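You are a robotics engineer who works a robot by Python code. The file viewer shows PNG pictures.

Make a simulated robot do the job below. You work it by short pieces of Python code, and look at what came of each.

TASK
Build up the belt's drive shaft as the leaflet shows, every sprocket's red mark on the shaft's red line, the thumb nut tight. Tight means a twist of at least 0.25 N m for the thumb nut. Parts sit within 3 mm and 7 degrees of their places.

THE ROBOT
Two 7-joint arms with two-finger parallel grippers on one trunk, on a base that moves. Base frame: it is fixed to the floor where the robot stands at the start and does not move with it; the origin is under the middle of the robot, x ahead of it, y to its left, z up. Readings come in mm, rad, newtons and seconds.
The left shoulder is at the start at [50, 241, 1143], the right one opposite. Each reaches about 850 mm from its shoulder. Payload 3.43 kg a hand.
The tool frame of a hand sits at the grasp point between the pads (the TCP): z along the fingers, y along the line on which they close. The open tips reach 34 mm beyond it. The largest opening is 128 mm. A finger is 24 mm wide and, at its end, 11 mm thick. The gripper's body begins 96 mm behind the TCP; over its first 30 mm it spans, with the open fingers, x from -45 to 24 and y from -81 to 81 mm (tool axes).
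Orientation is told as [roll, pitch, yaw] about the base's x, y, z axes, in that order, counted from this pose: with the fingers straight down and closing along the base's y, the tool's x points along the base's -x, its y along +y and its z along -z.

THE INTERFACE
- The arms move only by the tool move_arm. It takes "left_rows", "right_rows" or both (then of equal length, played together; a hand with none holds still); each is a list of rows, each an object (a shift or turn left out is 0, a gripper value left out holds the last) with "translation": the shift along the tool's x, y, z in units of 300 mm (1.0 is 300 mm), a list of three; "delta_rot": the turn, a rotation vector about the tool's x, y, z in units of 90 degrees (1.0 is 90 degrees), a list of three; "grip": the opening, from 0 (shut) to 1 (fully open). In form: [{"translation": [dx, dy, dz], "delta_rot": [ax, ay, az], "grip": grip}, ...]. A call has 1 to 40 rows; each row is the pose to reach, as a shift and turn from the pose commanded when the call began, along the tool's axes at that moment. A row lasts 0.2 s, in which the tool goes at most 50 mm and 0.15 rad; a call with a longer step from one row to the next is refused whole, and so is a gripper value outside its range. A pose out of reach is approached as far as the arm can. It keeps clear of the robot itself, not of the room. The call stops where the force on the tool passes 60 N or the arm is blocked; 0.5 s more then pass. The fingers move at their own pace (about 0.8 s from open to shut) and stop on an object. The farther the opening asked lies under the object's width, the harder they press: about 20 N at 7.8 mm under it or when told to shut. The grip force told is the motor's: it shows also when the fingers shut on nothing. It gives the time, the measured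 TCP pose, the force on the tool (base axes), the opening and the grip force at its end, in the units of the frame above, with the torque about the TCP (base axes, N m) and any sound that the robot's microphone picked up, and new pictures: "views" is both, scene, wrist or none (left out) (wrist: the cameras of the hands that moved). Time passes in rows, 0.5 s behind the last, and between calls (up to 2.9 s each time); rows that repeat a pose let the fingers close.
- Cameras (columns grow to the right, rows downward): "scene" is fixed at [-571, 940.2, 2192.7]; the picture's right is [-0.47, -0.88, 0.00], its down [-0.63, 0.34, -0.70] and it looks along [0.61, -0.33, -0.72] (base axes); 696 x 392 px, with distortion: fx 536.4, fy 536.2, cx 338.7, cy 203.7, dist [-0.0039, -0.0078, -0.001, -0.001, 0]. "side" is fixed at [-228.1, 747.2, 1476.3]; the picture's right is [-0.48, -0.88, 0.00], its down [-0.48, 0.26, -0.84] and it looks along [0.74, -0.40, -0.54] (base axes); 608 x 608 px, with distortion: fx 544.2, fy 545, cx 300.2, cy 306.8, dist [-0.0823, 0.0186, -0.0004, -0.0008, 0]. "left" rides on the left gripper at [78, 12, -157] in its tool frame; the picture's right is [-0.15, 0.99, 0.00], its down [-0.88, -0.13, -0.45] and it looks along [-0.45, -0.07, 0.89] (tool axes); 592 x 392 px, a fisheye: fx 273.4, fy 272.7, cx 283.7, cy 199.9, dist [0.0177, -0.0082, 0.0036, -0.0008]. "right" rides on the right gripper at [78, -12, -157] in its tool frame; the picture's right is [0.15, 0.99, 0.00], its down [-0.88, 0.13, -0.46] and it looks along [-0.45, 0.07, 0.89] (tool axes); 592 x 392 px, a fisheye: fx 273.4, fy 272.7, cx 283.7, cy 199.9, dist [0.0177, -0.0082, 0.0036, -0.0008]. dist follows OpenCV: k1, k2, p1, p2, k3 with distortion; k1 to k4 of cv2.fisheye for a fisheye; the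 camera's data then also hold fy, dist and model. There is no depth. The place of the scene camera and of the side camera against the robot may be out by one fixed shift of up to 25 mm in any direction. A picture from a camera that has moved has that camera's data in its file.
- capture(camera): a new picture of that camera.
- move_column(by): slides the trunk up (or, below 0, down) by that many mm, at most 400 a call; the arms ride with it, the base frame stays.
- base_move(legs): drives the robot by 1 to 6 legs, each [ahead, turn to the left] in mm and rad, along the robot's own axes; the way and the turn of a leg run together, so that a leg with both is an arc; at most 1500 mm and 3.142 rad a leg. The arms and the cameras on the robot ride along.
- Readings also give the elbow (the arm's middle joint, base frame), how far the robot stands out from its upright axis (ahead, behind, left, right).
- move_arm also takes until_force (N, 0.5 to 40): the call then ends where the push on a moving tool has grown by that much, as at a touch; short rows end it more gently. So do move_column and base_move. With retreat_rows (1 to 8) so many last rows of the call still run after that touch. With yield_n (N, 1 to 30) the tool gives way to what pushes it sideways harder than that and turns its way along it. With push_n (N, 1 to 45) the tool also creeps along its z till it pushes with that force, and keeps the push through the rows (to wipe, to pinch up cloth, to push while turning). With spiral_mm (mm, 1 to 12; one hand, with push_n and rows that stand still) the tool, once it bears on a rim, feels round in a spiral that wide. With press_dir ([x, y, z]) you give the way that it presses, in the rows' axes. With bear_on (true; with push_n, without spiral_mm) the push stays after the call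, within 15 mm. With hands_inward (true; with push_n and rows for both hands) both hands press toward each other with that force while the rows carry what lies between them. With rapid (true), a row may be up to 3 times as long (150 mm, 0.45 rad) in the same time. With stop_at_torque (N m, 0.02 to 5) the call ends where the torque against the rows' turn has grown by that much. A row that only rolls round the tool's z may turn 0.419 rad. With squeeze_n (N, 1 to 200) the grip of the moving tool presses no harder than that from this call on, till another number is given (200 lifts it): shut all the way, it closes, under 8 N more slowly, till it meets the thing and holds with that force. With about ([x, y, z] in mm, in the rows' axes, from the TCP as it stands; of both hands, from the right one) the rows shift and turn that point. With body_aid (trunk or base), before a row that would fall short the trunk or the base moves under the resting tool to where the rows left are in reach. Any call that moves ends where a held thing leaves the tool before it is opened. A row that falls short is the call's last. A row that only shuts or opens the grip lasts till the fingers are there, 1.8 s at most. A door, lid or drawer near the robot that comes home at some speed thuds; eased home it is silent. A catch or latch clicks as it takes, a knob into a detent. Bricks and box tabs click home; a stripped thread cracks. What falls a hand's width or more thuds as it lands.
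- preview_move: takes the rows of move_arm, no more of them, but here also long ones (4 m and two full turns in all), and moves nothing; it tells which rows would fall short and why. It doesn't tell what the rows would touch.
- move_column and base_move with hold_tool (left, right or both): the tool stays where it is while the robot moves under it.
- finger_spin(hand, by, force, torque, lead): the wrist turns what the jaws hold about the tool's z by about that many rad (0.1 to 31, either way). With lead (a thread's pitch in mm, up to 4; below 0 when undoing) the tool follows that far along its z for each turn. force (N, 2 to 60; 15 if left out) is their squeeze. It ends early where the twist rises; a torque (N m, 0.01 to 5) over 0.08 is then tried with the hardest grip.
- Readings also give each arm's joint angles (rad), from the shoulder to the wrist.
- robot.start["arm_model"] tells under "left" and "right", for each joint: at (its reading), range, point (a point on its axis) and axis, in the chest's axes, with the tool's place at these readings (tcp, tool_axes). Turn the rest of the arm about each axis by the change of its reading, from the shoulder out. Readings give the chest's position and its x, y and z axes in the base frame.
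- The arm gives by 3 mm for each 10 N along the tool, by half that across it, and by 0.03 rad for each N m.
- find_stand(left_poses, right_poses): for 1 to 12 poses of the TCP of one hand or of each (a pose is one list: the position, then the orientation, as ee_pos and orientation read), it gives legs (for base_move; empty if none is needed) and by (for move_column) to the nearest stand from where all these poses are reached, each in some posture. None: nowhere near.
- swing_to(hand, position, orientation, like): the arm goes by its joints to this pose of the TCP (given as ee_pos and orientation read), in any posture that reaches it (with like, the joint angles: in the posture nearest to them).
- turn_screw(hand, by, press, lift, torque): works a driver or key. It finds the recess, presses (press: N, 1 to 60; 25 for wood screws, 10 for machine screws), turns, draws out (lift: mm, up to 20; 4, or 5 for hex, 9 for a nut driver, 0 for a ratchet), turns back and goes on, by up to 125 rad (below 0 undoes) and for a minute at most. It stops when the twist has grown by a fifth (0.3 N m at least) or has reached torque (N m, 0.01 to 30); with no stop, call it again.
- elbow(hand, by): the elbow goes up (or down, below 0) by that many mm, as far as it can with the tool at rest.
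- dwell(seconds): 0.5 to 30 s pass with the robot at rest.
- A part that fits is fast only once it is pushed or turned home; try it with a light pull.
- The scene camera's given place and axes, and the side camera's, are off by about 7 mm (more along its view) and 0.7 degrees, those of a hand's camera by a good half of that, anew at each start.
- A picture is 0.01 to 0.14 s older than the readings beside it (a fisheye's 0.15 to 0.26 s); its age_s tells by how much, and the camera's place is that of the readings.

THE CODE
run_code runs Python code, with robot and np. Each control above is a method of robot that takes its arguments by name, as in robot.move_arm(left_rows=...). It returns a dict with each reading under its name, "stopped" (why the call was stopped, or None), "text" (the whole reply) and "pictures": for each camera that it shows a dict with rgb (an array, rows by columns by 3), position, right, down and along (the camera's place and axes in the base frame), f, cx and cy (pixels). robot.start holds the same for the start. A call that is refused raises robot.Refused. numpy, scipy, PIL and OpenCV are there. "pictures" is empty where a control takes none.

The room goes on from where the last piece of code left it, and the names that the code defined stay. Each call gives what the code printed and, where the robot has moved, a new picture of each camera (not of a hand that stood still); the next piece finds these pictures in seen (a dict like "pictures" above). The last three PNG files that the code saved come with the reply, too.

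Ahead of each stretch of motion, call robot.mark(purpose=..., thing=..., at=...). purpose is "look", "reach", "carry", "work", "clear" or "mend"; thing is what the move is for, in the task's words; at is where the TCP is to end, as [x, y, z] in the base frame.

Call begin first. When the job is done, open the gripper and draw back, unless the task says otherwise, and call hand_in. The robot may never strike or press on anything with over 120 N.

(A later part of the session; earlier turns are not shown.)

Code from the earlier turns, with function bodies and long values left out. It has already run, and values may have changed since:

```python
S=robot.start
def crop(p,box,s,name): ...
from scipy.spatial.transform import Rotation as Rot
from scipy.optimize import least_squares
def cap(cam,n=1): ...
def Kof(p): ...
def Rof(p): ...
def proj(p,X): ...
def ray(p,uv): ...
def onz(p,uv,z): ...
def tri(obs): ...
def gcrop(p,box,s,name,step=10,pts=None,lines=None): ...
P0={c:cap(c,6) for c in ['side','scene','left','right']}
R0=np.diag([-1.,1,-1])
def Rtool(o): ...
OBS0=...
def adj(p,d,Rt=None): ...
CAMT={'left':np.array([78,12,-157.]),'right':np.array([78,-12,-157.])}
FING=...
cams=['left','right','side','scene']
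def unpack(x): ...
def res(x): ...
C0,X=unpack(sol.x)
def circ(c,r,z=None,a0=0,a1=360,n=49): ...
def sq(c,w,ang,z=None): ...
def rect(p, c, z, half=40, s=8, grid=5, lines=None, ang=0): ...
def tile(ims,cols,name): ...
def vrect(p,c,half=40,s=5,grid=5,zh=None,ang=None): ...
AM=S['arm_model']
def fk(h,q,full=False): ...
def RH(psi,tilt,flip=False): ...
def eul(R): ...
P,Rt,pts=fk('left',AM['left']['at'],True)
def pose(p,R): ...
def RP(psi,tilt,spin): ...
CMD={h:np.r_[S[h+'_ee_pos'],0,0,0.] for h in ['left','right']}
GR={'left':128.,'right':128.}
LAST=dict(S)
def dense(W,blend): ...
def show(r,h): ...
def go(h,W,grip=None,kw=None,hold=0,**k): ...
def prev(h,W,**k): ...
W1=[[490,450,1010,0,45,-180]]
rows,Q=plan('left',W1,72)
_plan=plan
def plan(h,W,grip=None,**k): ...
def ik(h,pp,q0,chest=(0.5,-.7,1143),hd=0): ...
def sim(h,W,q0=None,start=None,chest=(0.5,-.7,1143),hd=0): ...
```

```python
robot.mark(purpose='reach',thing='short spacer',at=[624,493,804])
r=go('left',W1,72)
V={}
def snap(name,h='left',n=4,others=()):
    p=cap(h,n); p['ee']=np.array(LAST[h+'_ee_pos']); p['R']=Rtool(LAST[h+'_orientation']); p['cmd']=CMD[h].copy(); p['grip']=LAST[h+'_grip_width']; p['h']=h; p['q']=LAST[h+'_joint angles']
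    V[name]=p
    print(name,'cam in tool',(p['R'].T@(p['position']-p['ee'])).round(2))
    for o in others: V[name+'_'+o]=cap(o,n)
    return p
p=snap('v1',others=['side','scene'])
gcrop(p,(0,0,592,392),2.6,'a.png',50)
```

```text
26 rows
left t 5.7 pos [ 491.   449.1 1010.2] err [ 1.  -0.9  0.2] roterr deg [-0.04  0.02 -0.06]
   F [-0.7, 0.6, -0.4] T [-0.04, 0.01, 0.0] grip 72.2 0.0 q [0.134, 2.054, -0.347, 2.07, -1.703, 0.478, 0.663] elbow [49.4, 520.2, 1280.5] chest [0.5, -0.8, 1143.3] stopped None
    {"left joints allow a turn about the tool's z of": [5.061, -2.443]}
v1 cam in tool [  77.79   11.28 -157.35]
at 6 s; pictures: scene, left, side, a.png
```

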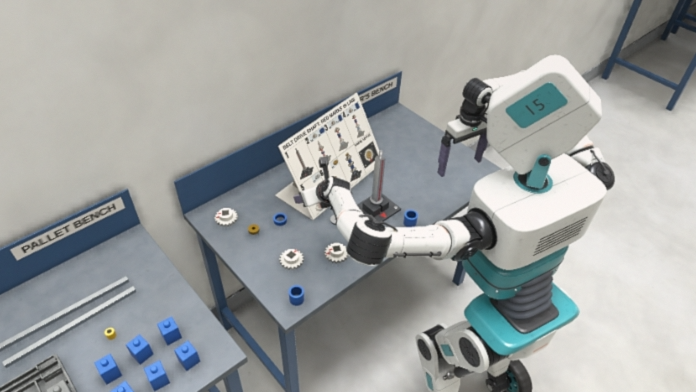

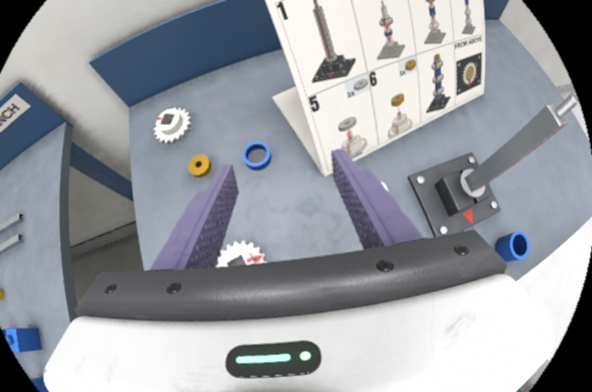

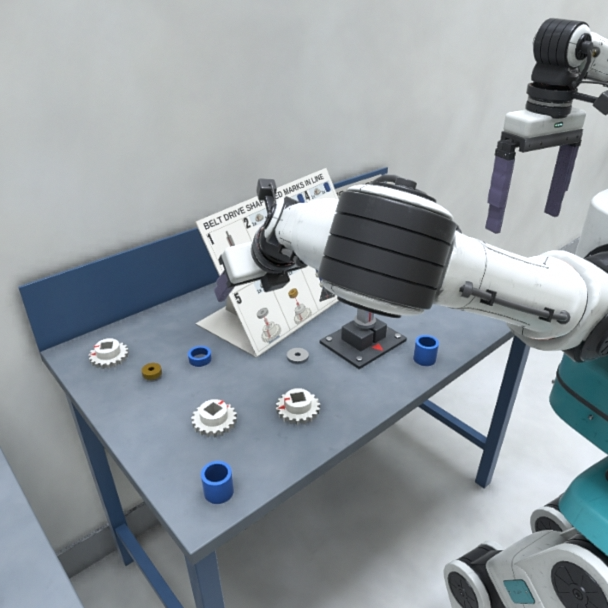

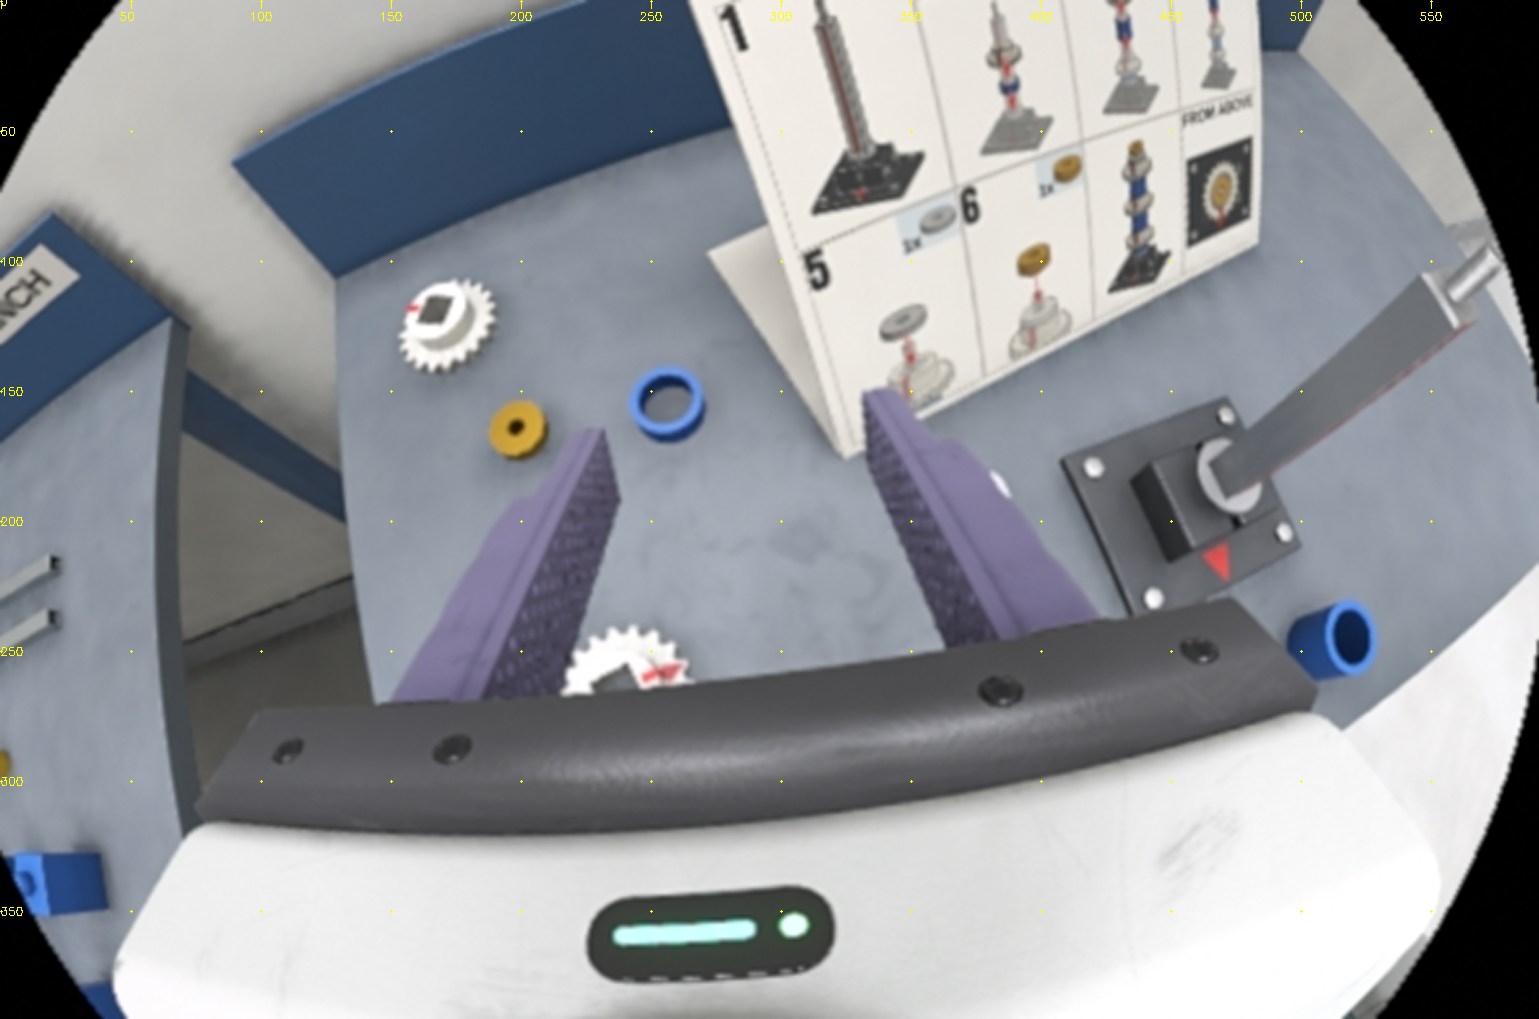

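```python
gcrop(p,(400,85,592,270),7,'a.png')
gcrop(p,(140,85,350,205),7,'b.png')
tile([gcrop(V['v1_scene'],(340,140,425,235),8,None),gcrop(p,(365,0,490,145),6,None,0)],2,'c.png')
print(p['position'],p['right'],p['down'],p['along'], r['pictures'].keys(), seen['left']['position'])
```

```text
[ 434.8  438.  1176.5] [-0.1047 -0.9891 -0.1027] [-0.9441  0.1315 -0.3023] [ 0.3125  0.0653 -0.9477] dict_keys([]) [ 434.8  438.  1176.5]
at 6 s; pictures: a.png, b.png, c.png
```

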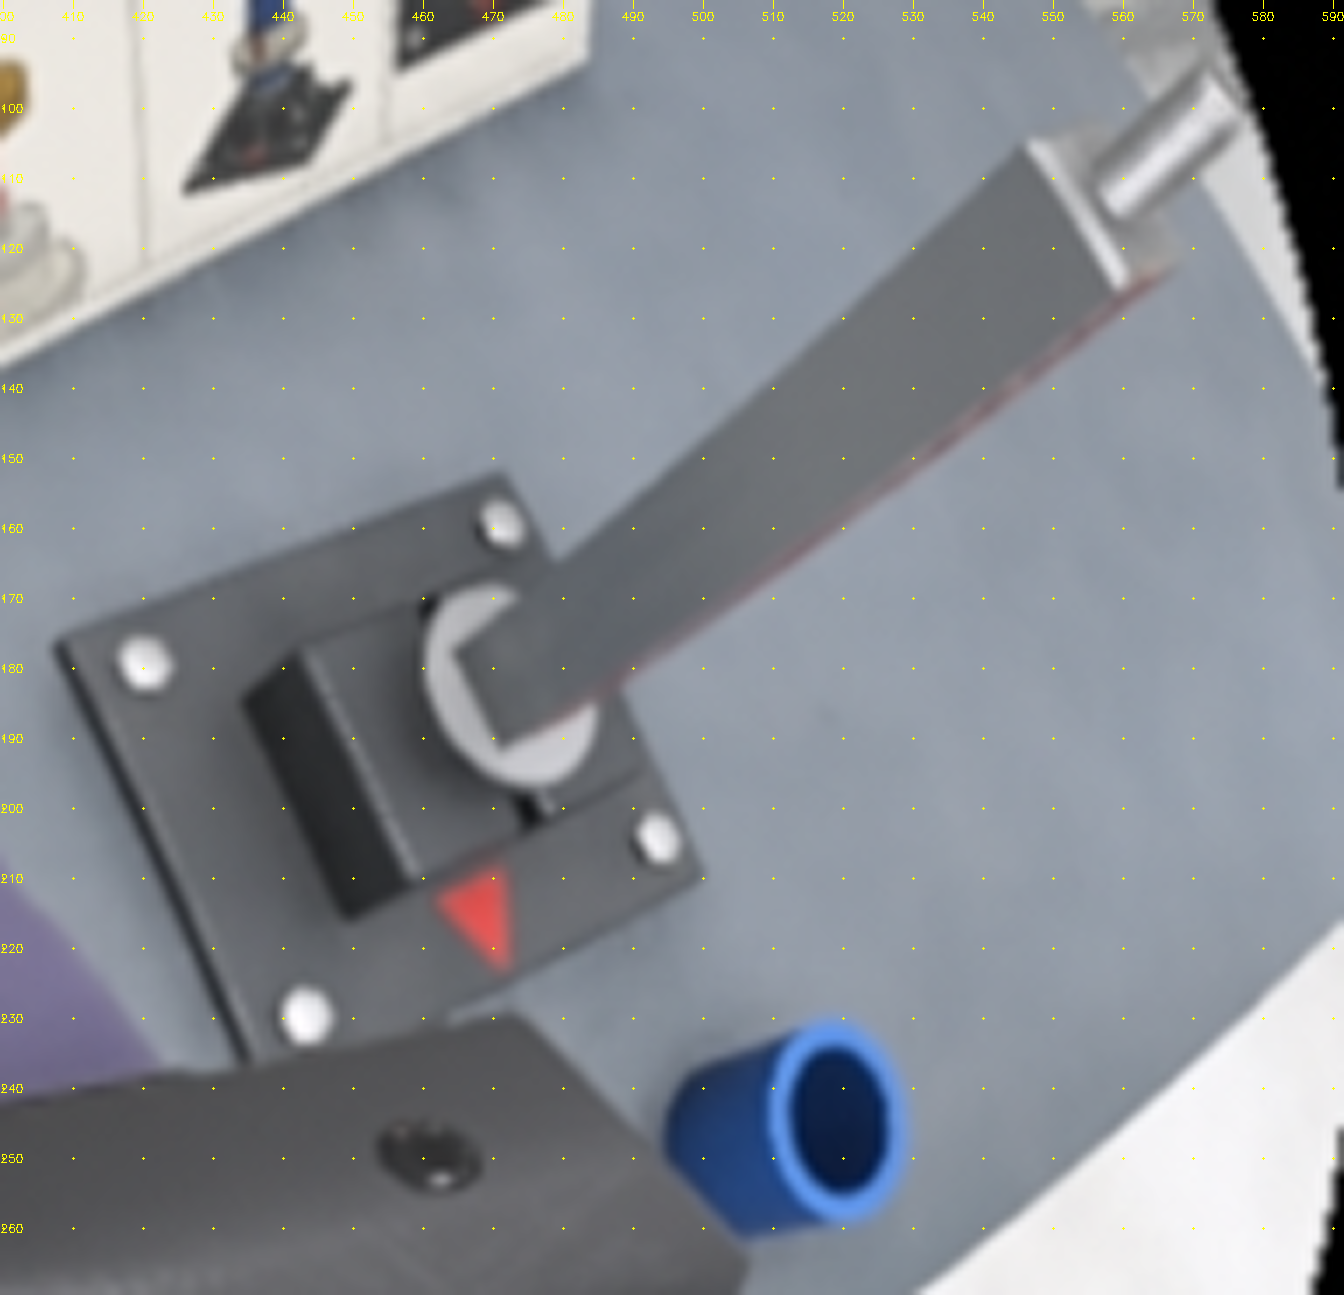

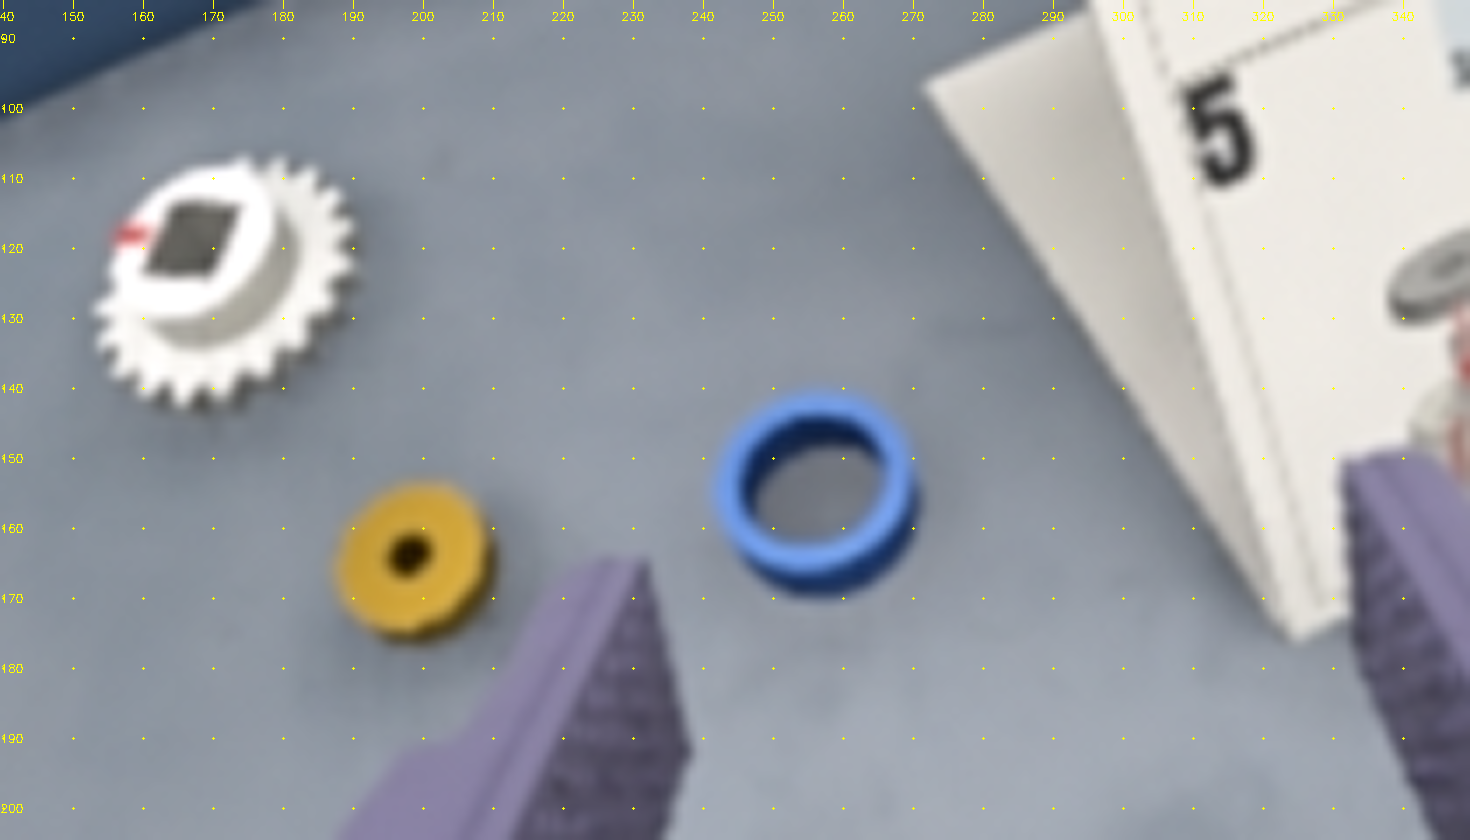

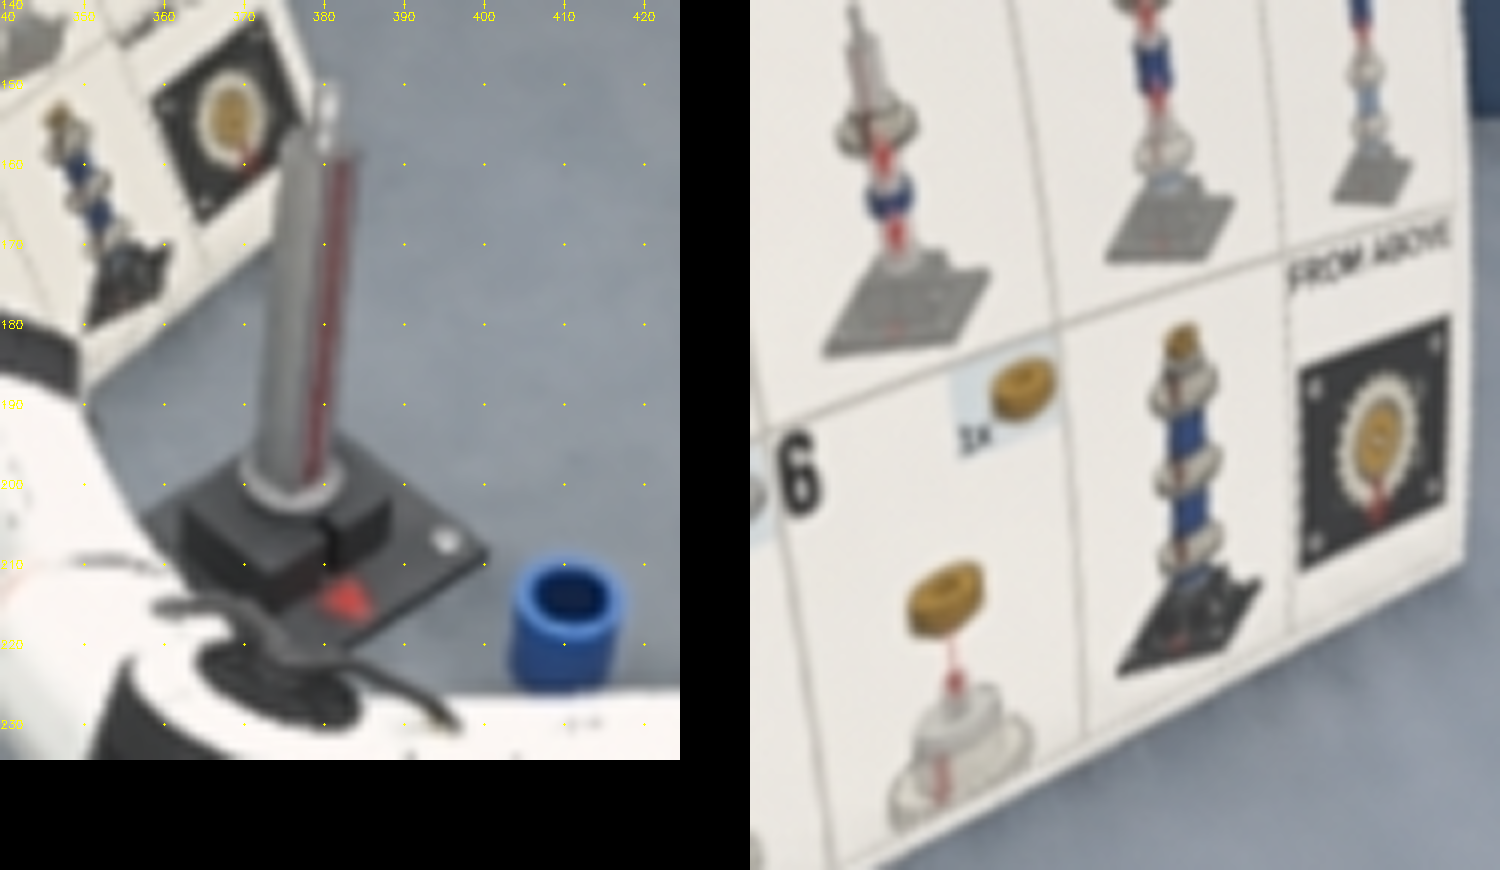

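```python
for c in P0: V[c]=P0[c]; V[c]['h']=c
for h in ['left','right']: V[h]['R']=Rtool(S[h+'_orientation']); V[h]['grip']=128.; V[h]['ee']=np.array(S[h+'_ee_pos'])
OBS={k:dict(v) for k,v in OBS0.items()}
def add(view,**kw):
    for k,uv in kw.items(): OBS.setdefault(k,{})[view]=uv
add('v1',b1=(443.4,229.6),b2=(493.5,204.2),b3=(420.3,179.2),b4=(471.3,159.2),spA=(519.5,244.6),k3=(167,118.7),nut=(198.1,163.8),spS=(255.8,153.2),arrow=(472.3,224),pc2=(500,210),pc3=(408.3,175.7),lf1=(325,176.5),lf2=(271.3,96.7))
add('side',lf2=(196,323.5)); add('scene',lf2=(275,194.7),b2=(395.3,207),pc2=(400.8,208),arrow=(386.3,217.3))
FING['v1']=[(232,164.2),(238.3,192),(331.3,150.2),(332.8,178.5)]
GROUPS=[['b1','b2','b3','b4'],['k1','k2','k3'],['arrow','pc1','pc2','pc3'],['spA','spB']]
CAL={c:np.zeros(6) for c in cams}
def toolpose(p):
    return p['position']-p['R']@CAMT[p['h']],p['R']
def BA(verbose=True,sp=.5,sr=.001):
    global X,C,CAL,FX
    names=[k for k in OBS if len(OBS[k])>1]; views=sorted({v for k in names for v in OBS[k]}|set(FING)); hv=[v for v in views if V[v]['h'] in('left','right')]
    X0=np.array([X[k] if k in X else tri([(V[c],uv) for c,uv in OBS[k].items()])[0] for k in names])
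    n0=30+6*len(hv)
    idx={v:[i for i,k in enumerate(names) if v in OBS[k]] for v in views}
    uvs={v:np.array([OBS[names[i]][v] for i in idx[v]]) for v in views}
    def un(x):
        cal={c:x[6*i:6*i+6] for i,c in enumerate(cams)}; C={}
        for v in views:
            C[v]=adj(V[v],cal[V[v]['h']]+(x[30+6*hv.index(v):36+6*hv.index(v)] if v in hv else 0))
            if v not in hv: C[v]['position']=C[v]['position']+x[24:27]
        return cal,C,x[n0:].reshape(-1,3)
    def res(x,dbg=False):
        cal,C,XX=un(x); r=[]
        for v in views:
            if idx[v]:
                e=proj(C[v],XX[idx[v]])-uvs[v]; r.append(e.ravel()/.3)
                if dbg: print(v,'rms',np.sqrt((e**2).mean()).round(2),[(names[i],ee.round(1)) for i,ee in zip(idx[v],e) if np.abs(ee).max()>.7], x[30+6*hv.index(v):36+6*hv.index(v)].round(4) if v in hv else '')
        for i,c in enumerate(cams):
            s=(3,.005) if i<2 else (4.5,.008); r+=[x[6*i:6*i+3]/s[0],x[6*i+3:6*i+6]/s[1]]
        r+=[x[24:27]/12,x[27:30]/[1,.7,.4],(x[30:n0].reshape(-1,6)/[sp,sp,sp,sr,sr,sr]).ravel()]
        for v in FING:
            t,R=toolpose(V[v]); F=np.array([[a*(12+x[29]),s*(V[v]['grip']/2+x[27]),34+x[28]] for s in(-1,1) for a in (1,-1)])
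            e=proj(adj(V[v],cal[V[v]['h']]),t+F@R.T)-FING[v]; r.append(e.ravel()/.6)
            if dbg: print('fing',v,e.round(1).tolist())
        for g in GROUPS:
            z=np.array([XX[names.index(k)][2] for k in g if k in names]); r.append((z-z.mean())/.2)
        return np.concatenate(r)
    sol=least_squares(res,np.r_[np.concatenate([CAL[c] for c in cams]),np.zeros(n0-24),X0.ravel()],x_scale='jac',loss='soft_l1',f_scale=2)
    CAL,C,XX=un(sol.x); X.update(zip(names,XX)); FX=sol.x[27:30]
    sd=np.sqrt(np.diag(np.linalg.inv(sol.jac.T@sol.jac)))
    if verbose:
        res(sol.x,True); print('cal',{c:CAL[c].round(4) for c in ['left','right']},sd[:6].round(4),sol.x[24:30].round(2))
        for i,k in enumerate(names): print(k,X[k].round(1),sd[n0+3*i:n0+3*i+3].round(1))
np.set_printoptions(suppress=True,linewidth=200)
BA()
```

```text
left rms 0.27 [('pc3', array([ 0.8, -0.4]))] [ 0.1772 -0.0384  0.2315 -0.0001 -0.0005  0.0005]
right rms 0.22 [] [-0.0205  0.1431 -0.1978  0.0003 -0.0002 -0.0001]
scene rms 0.13 [] 
side rms 0.21 [('pc3', array([-0.3, -0.7]))] 
v1 rms 0.15 [] [ 0.1551  0.0992 -0.0438  0.0001 -0.0001 -0.0006]
fing left [[-0.1, -0.2], [1.1, -0.9], [0.3, -0.1], [0.5, -0.1]]
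fing right [[0.4, 0.2], [0.2, 0.1], [-0.1, -0.3], [-0.4, -0.2]]
fing v1 [[-0.9, 0.3], [-0.6, 0.3], [-0.7, 0.0], [0.1, 0.6]]
cal {'left': array([-2.1846,  5.41  ,  1.4923, -0.0015, -0.0116, -0.0039]), 'right': array([ 0.7819, -0.2057,  3.5781,  0.004 , -0.0087, -0.0001])} [0.4684 0.5965 1.759  0.0018 0.0017 0.0019] [-6.37 -3.11 -8.81  1.18 -0.35 -0.3 ]
b1 [476.7 219.4 776. ] [1.1 0.7 2.4]
b2 [501.4 102.9 776. ] [1.2 0.9 2.4]
b3 [564.5 238.  776. ] [1.3 0.7 2.4]
b4 [588.9 121.  776. ] [1.4 1.  2.4]
wash [556.1 318.6 770.7] [1.9 0.8 2.9]
spA [421.5  92.9 806.9] [1.1 0.9 2.3]
spB [317.3 589.5 806.9] [1.1 1.1 2.3]
k1 [419.  392.5 793.2] [1.1 0.7 2.4]
k2 [465.2 538.2 793.2] [1.3 1.  2.4]
k3 [748.5 664.  793.2] [2.1 1.5 2.4]
nut [645.2 600.8 780.4] [1.8 1.2 2.5]
spS [645.8 499.2 782.1] [1.8 0.9 2.7]
arrow [476.6 158.5 771.3] [1.1 0.8 2.4]
pc1 [459.3 230.5 771.2] [1.1 0.7 2.4]
pc2 [489.9  86.6 771.2] [1.2 1.  2.4]
pc3 [575.1 255.3 771.2] [1.3 0.7 2.4]
lf1 [594.4 393.8 766.5] [1.6 0.8 2.7]
lf2 [771.9 463.3 766.4] [3.  1.  3.4]
at 6 s; pictures: none, as the robot has not moved
```

```python
r=go('left',[[620,497,900,0,45,-180],[629,500,842,0,45,-180]],72)
p=snap('v2')
def cal(p): return adj(p,CAL[p['h']])
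q=cal(p)
gcrop(p,(0,0,592,300),2.6,'a.png',50,pts=proj(q,[X[k] for k in X]))
print({k:proj(q,X[k])[0].round(1).tolist() for k in X})
```

```text
8 rows
left t 7.8 pos [628.  500.1 842.5] err [-1.   0.1  0.5] roterr deg [-0.08 -0.09 -0.12]
   F [0.2, -0.2, 0.3] T [0.02, 0.01, -0.01] grip 72.2 0.0 q [-1.166, 2.196, 0.377, 1.328, -1.176, 0.066, 0.182] elbow [230.3, 490.8, 1199.0] chest [0.5, -0.8, 1143.2] stopped None
    {"left joints allow a turn about the tool's z of": [4.887, -5.236]}
v2 cam in tool [  78.81   10.05 -156.62]
{'b1': [561.6, 308.7], 'b2': [604.1, 261.3], 'b3': [540.4, 235.8], 'b4': [584.3, 199.6], 'wash': [487.7, 261.1], 'spA': [629.1, 315.2], 'spB': [231.7, 533.2], 'k1': [444.8, 425.5], 'k2': [267.2, 412.1], 'k3': [131.9, 126.3], 'nut': [183.0, 211.0], 'spS': [291.0, 194.7], 'arrow': [585.2, 292.5], 'pc1': [554.0, 326.5], 'pc2': [607.5, 266.8], 'pc3': [525.9, 230.3], 'lf1': [412.8, 237.5], 'lf2': [309.7, 89.7]}
at 8 s; pictures: scene, left, side, a.png
```

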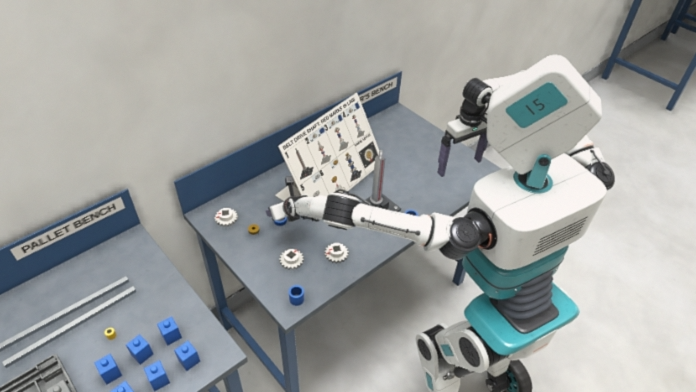

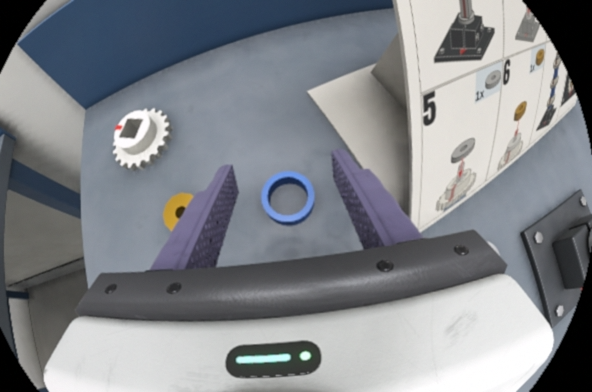

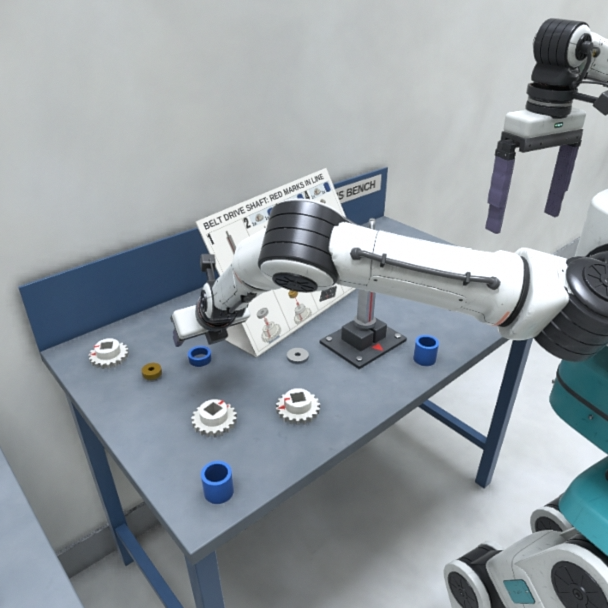

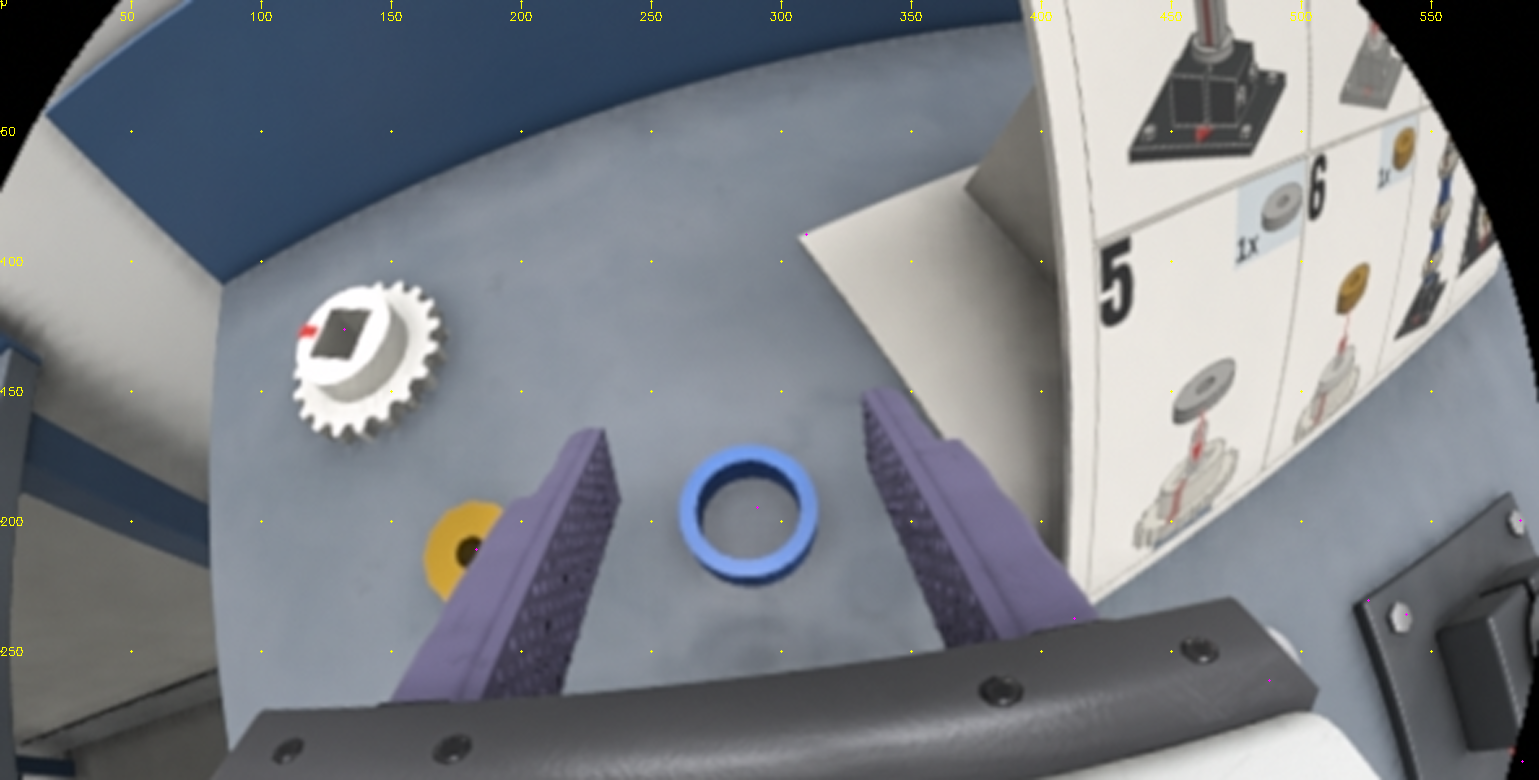

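```python
V['left']['cmd']=np.r_[S['left_ee_pos'],0,0,0]; V['left']['q']=S['left_joint angles'];V['right']['cmd']=np.r_[S['right_ee_pos'],0,0,0]; V['right']['q']=S['right_joint angles']
for v in ['right','left','v1','v2']:
    p=V[v]; P,R=fk(p['h'],p['q'])
    print(v,'ee',(p['ee']-p['cmd'][:3]).round(1),'cam',(toolpose(p)[0]-p['cmd'][:3]).round(1),'fk',(P+[.5,-.8,1143.2]-p['cmd'][:3]).round(1),np.round(Rof(p)@p['R'],4).tolist())
p=V['v2']
gcrop(p,(100,75,320,235),6,'a.png')
tile([gcrop(p,(510,180,592,300),7,None),gcrop(cap('side',6),(340,200,400,260),12,None)],2,'b.png')
print(r['text'])
```

```text
right ee [0. 0. 0.] cam [ 0.7 -0.1 -4. ] fk [ 0.4 -1.9 -0.9] [[0.1486, 0.9889, -0.0013], [-0.8802, 0.1317, -0.456], [-0.4508, 0.0689, 0.89]]
left ee [0. 0. 0.] cam [ 1.  -0.1  1.1] fk [ 0.5 -0.8  1.2] [[-0.146, 0.9893, 0.003], [-0.8812, -0.1287, -0.4549], [-0.4497, -0.0691, 0.8905]]
v1 ee [ 1.  -0.9  0.2] cam [ 0.6 -0.2  0.3] fk [ 0.5 -1.   0.1] [[-0.1465, 0.9892, -0.0001], [-0.8816, -0.1306, -0.4537], [-0.4488, -0.0663, 0.8912]]
v2 ee [-1.   0.1  0.5] cam [-0.1  2.1  0.8] fk [ 0.5 -0.6  0.9] [[-0.1467, 0.9892, 0.0003], [-0.8803, -0.1305, -0.4561], [-0.4512, -0.0672, 0.8899]]
time: 7.8
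left_ee_pos: [628.0, 500.1, 842.5]
left_orientation: [0.002, 0.787, 3.141]
left_force: [0.2, -0.2, 0.3]
left_wrist_torque: [0.02, 0.01, -0.01]
left_grip_width: 72.2
left_finger_force: 0.0
left_joint angles: [-1.166, 2.196, 0.377, 1.328, -1.176, 0.066, 0.182]
left_elbow: [230.3, 490.8, 1199.0]
right_ee_pos: [302.4, 37.9, 1138.5]
right_orientation: [0.0, 0.0, 0.0]
right_force: [-0.1, -0.3, 0.0]
right_wrist_torque: [0.0, 0.0, -0.01]
right_grip_width: 127.9
right_finger_force: 0.0
right_joint angles: [2.073, 0.101, -1.316, 1.662, -1.03, 1.796, -1.454]
right_elbow: [320.7, -256.4, 1297.4]
left joints allow a turn about the tool's z of: [4.887, -5.236]
trunk travel left (down, up): [-314.0, 87.0]
robot x, y, heading: [3.1, 0.1, 0.004]
stands out: [662.0, 280.0, 565.0, 307.0]
chest position: [0.5, -0.8, 1143.2]
chest axes: [[1.0, 0.0, 0.0], [0.0, 1.0, 0.0001], [0.0, -0.0001, 1.0]]
at 8 s; pictures: a.png, b.png
```

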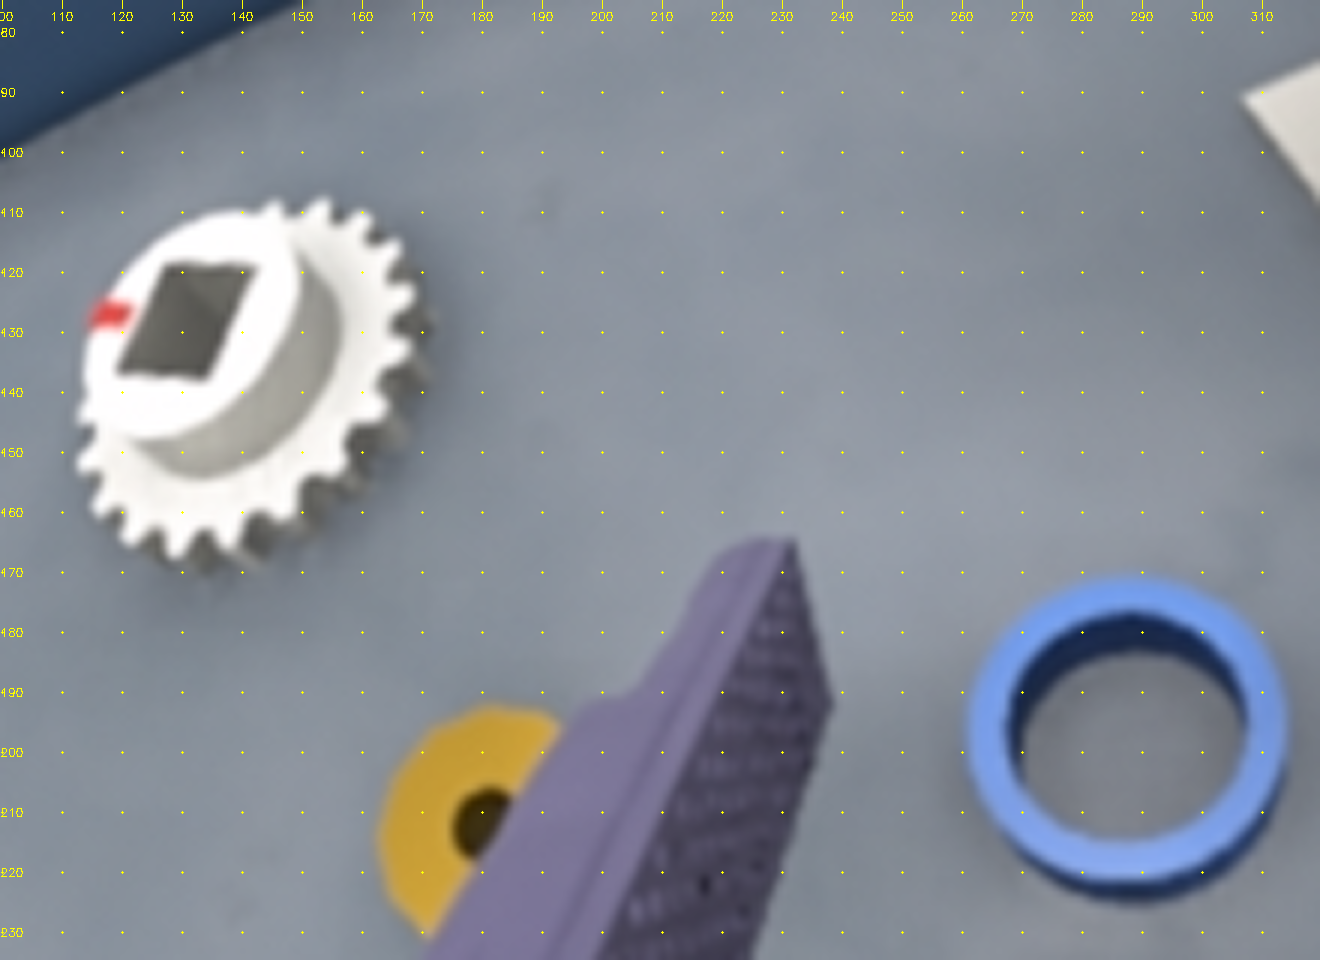

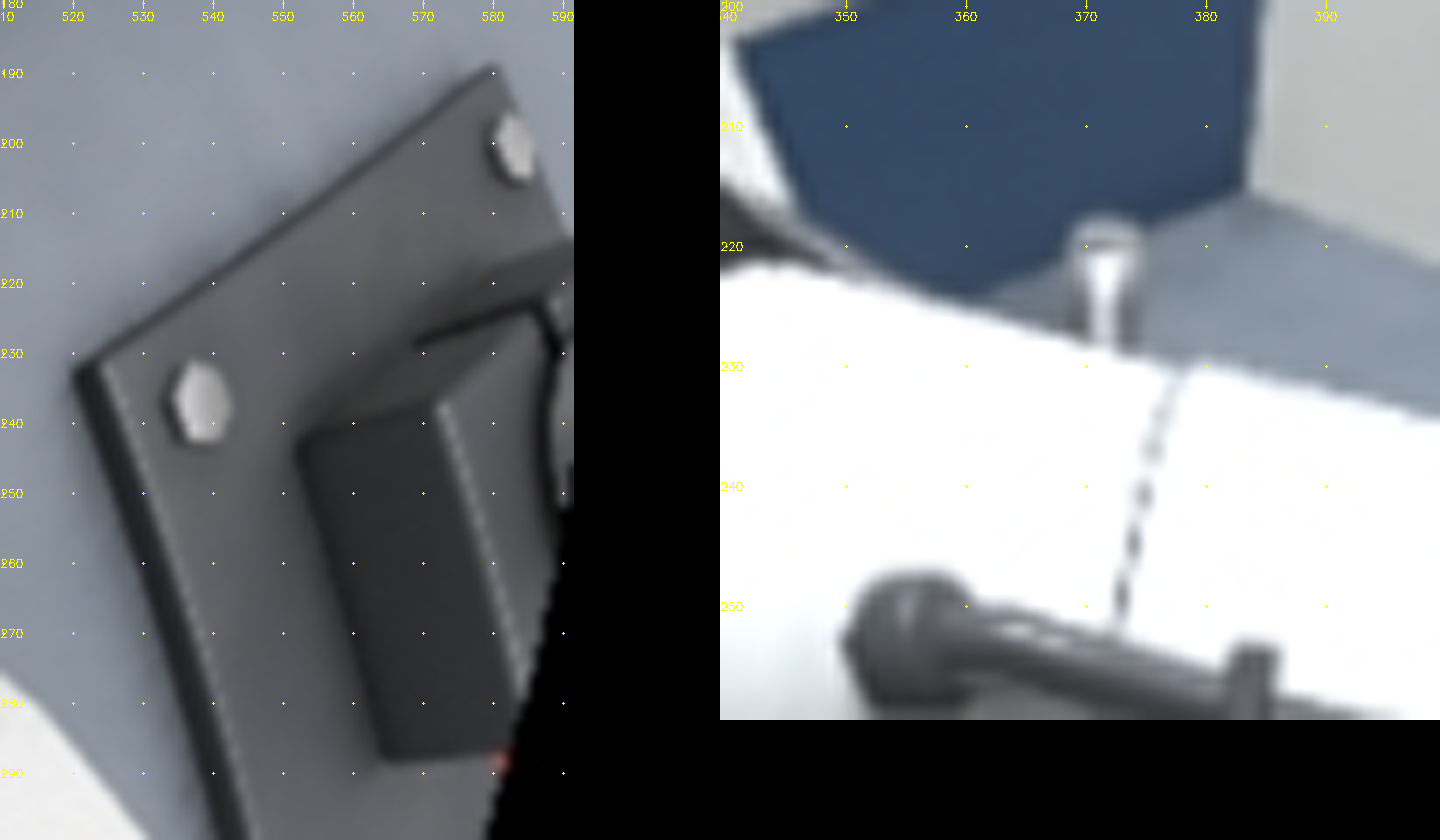

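```python
def orth(M):
    u,s,v=np.linalg.svd(M); return u@v
RC={'left':orth(np.array([[-0.147,0.9891,0],[-0.8806,-0.1309,-0.4553],[-0.4504,-0.067,0.8903]])),'right':orth(np.array([[0.147,0.9891,0],[-0.8806,0.1309,-0.4553],[-0.4504,0.067,0.8903]]))}
def fkpose(h,r=None):
    r=r or LAST; P,R=fk(h,r[h+'_joint angles']); A=orth(np.array(r['chest axes']).T); return A@P+np.array(r['chest position']),orth(A@R)
def setpose(p,P,R):
    p.setdefault('pos_given',p['position'].copy()); p['R']=R; p['position']=P+R@CAMT[p['h']]; p['right'],p['down'],p['along']=RC[p['h']]@R.T
for v in ['right','left','v1','v2']:
    p=V[v]; P,R=fk(p['h'],p['q']); print(v,np.degrees(Rot.from_matrix(orth(R)@RP(*p['cmd'][3:]).T).as_rotvec()).round(2)); setpose(p,P+[.5,-.8,1143.2],orth(R))
def snap(name,h='left',n=4,others=()):
    p=cap(h,n); p['ee']=np.array(LAST[h+'_ee_pos']); p['cmd']=CMD[h].copy(); p['grip']=LAST[h+'_grip_width']; p['h']=h; p['q']=LAST[h+'_joint angles']
    P,R=fkpose(h); setpose(p,P,R); V[name]=p
    print(name,'fk-cmd',(P-CMD[h][:3]).round(2),np.degrees(Rot.from_matrix(R@RP(*CMD[h][3:]).T).as_rotvec()).round(2),'ee-fk',(p['ee']-P).round(1),'cam-fk',(p['pos_given']-p['position']).round(1))
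    for o in others: V[name+'_'+o]=cap(o,n); V[name+'_'+o]['h']=o
    return p
add('v2',k3=(130.9,128),spS=(287.5,195.6),nut=(181,212.3),lf2=(306.2,91),b3=(538.5,237),b4=(583.5,200.5),pc3=(524,231))
BA(sp=.8,sr=.0015)
for v in ['right','left','v1','v2']: print(v,'true-fk',(C[v]['position']-cal(V[v])['position']).round(2),'ee-fk',(V[v]['ee']-toolpose(V[v])[0]).round(1),'cam-fk',(V[v]['pos_given']-V[v]['position']).round(1))
```

```text
right [-0.02  0.04  0.09]
left [-0.09 -0.12  0.04]
v1 [-0.09  0.07 -0.09]
v2 [-0.12  0.03 -0.05]
left rms 0.25 [('pc3', array([ 0.7, -0.3]))] [ 0.4313 -0.0352  0.294  -0.     -0.0012  0.0019]
right rms 0.21 [] [ 0.0884  0.1759 -0.1667  0.0002 -0.0005 -0.0003]
scene rms 0.14 [] 
side rms 0.25 [('pc3', array([-0.2, -0.9])), ('lf2', array([-0.7, -0.2]))] 
v1 rms 0.15 [] [ 0.2196 -0.018  -0.1765 -0.0002 -0.0007 -0.0004]
v2 rms 0.11 [] [ 0.2779  0.108   0.0205 -0.0001  0.0006 -0.0013]
fing left [[-0.4, 0.0], [0.8, -0.6], [-0.1, 0.1], [0.1, 0.0]]
fing right [[0.2, 0.2], [0.0, 0.1], [-0.0, -0.3], [-0.2, -0.1]]
fing v1 [[-0.5, 0.1], [-0.2, 0.0], [-0.4, -0.1], [0.5, 0.5]]
cal {'left': array([-1.3917,  5.4015,  1.4433, -0.0029, -0.0072, -0.0019]), 'right': array([ 1.6415,  0.3659,  3.9864,  0.0016, -0.0067,  0.0008])} [0.4721 0.6211 1.7316 0.0021 0.0019 0.0019] [-10.43  -2.69  -5.36   1.18  -0.22  -0.31]
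b1 [477.4 218.  773.3] [1.  0.8 2.1]
b2 [502.4 101.  773.3] [1.2 0.9 2.1]
b3 [565.6 236.8 773.3] [1.1 0.7 2.1]
b4 [590.3 119.1 773.3] [1.2 1.  2.1]
wash [557.3 317.9 767.7] [1.8 0.9 2.6]
spA [422.2  90.8 804.3] [1.1 0.9 2. ]
spB [316.8 589.9 804.3] [1.1 1.1 2.1]
k1 [419.2 392.1 790.6] [1.  0.8 2. ]
k2 [465.4 538.7 790.6] [1.2 0.9 2.1]
k3 [750.  665.7 790.6] [1.6 1.2 2. ]
nut [646.  601.9 777.7] [1.3 1.  2.1]
spS [647.5 499.8 778.9] [1.3 0.7 2.2]
arrow [477.5 156.8 768.5] [1.1 0.8 2.1]
pc1 [459.9 229.3 768.4] [1.1 0.8 2.1]
pc2 [490.9  84.5 768.4] [1.2 1.  2.1]
pc3 [576.5 254.  768.4] [1.1 0.8 2.1]
lf1 [595.5 393.5 763.5] [1.4 0.8 2.5]
lf2 [774.8 464.4 762.9] [2.5 0.8 3. ]
right true-fk [0.07 0.1  0.23] ee-fk [-0.4  1.9  0.9] cam-fk [ 0.1  1.9 -3.2]
left true-fk [ 0.17  0.41 -0.28] ee-fk [-0.5  0.8 -1.2] cam-fk [ 0.5  0.6 -0.1]
v1 true-fk [-0.06 -0.23  0.15] ee-fk [0.5 0.1 0.1] cam-fk [-0.1  0.7  0.2]
v2 true-fk [-0.12 -0.26 -0.08] ee-fk [-1.5  0.7 -0.4] cam-fk [-1.   2.6 -0.2]
at 8 s; pictures: none, as the robot has not moved
```

```python
robot.mark(purpose='reach',thing='short spacer',at=[631.5,500.3,796])
r=go('left',[[631.5,500.3,796]],72,step=14)
p=snap('v3')
r=robot.move_arm(left_rows=[dict(grip=0.0)]); LAST.update(r); GR['left']=0; show(r,'left')
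p=snap('v4')
tile([gcrop(V[v],(220,120,350,230),6,None) for v in ['v3','v4']],2,'a.png')
```

```text
Traceback (most recent call last):
  File "code8", line 40, in go
    rows,Q=plan(h,W,grip,**k); rows=rows+[rows[-1]]*hold
           ~~~~^^^^^^^^^^^^^^
  File "code9", line 4, in plan
    rows,Q=_plan(h,W,grip,**k); pv=np.zeros(3)
           ~~~~~^^^^^^^^^^^^^^
  File "code8", line 18, in plan
    D=dense([c0]+list(W),blend); Rs=Rot.from_matrix([RP(*d[3:]) for d in D])
  File "code8", line 14, in dense
    s=out[-1]; out+=[s+(W[-1]-s)*t for t in np.linspace(0,1,40)[1:]]
                        ~~~~~^~
ValueError: operands could not be broadcast together with shapes (3,) (6,)
at 8 s; pictures: none, as the robot has not moved
```

```python
r=go('left',[[631.5,500.3,796,0,45,-180]],72,step=14)
p=snap('v3')
def grip(h,w,**kw):
    r=robot.move_arm(**{h+'_rows':[dict(grip=w/128)]},**kw); LAST.update(r); GR[h]=w; show(r,h); return r
if np.linalg.norm(r['left_force'])<3:
    grip('left',0)
p=snap('v4')
tile([gcrop(V[v],(220,120,350,230),6,None) for v in ['v3','v4']],2,'a.png')
```

```text
5 rows
left t 8.6 pos [628.9 501.3 837.8] err [-2.6  1.  41.8] roterr deg [-0.   -0.09 -0.03]
   F [0.6, -0.2, -0.2] T [0.01, 0.04, -0.01] grip 72.2 0.0 q [-1.161, 2.232, 0.319, 1.323, -0.679, 0.028, -0.271] elbow [236.5, 480.1, 1202.5] chest [0.5, -0.6, 1143.0] stopped None
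    {'left hand out of reach, approached as far as the arm can': 'row 2 (row 2: joint 1 at its end (1 is at the shoulder); short by 11.0 mm and 0.0 rad)', "left joints allow a turn about the tool's z of": [4.887, -5.236]}
v3 fk-cmd [-2.27 -0.79 42.08] [ 0.04  0.07 -0.08] ee-fk [-0.3  1.8 -0.3] cam-fk [ 0.5  1.  -1.2]
left t 9.7 pos [628.9 501.2 837.8] err [-2.6  0.9 41.8] roterr deg [ 0.08 -0.03 -0.01]
   F [1.2, 1.1, -0.5] T [0.02, -0.01, -0.01] grip 0.0 11.0 q [-1.161, 2.232, 0.318, 1.323, -0.682, 0.026, -0.267] elbow [236.5, 480.1, 1202.5] chest [0.5, -0.7, 1143.0] stopped None
    {'left_mean force': [-0.07, -0.11, -0.15], 'right_mean force': [-0.11, -0.12, -0.06], "left joints allow a turn about the tool's z of": [4.887, -5.236]}
v4 fk-cmd [-2.26 -0.4  42.14] [ 0.06  0.01 -0.  ] ee-fk [-0.3  1.3 -0.3] cam-fk [ 0.8  0.6 -1.2]
at 10 s; pictures: scene, left, side, a.png
```

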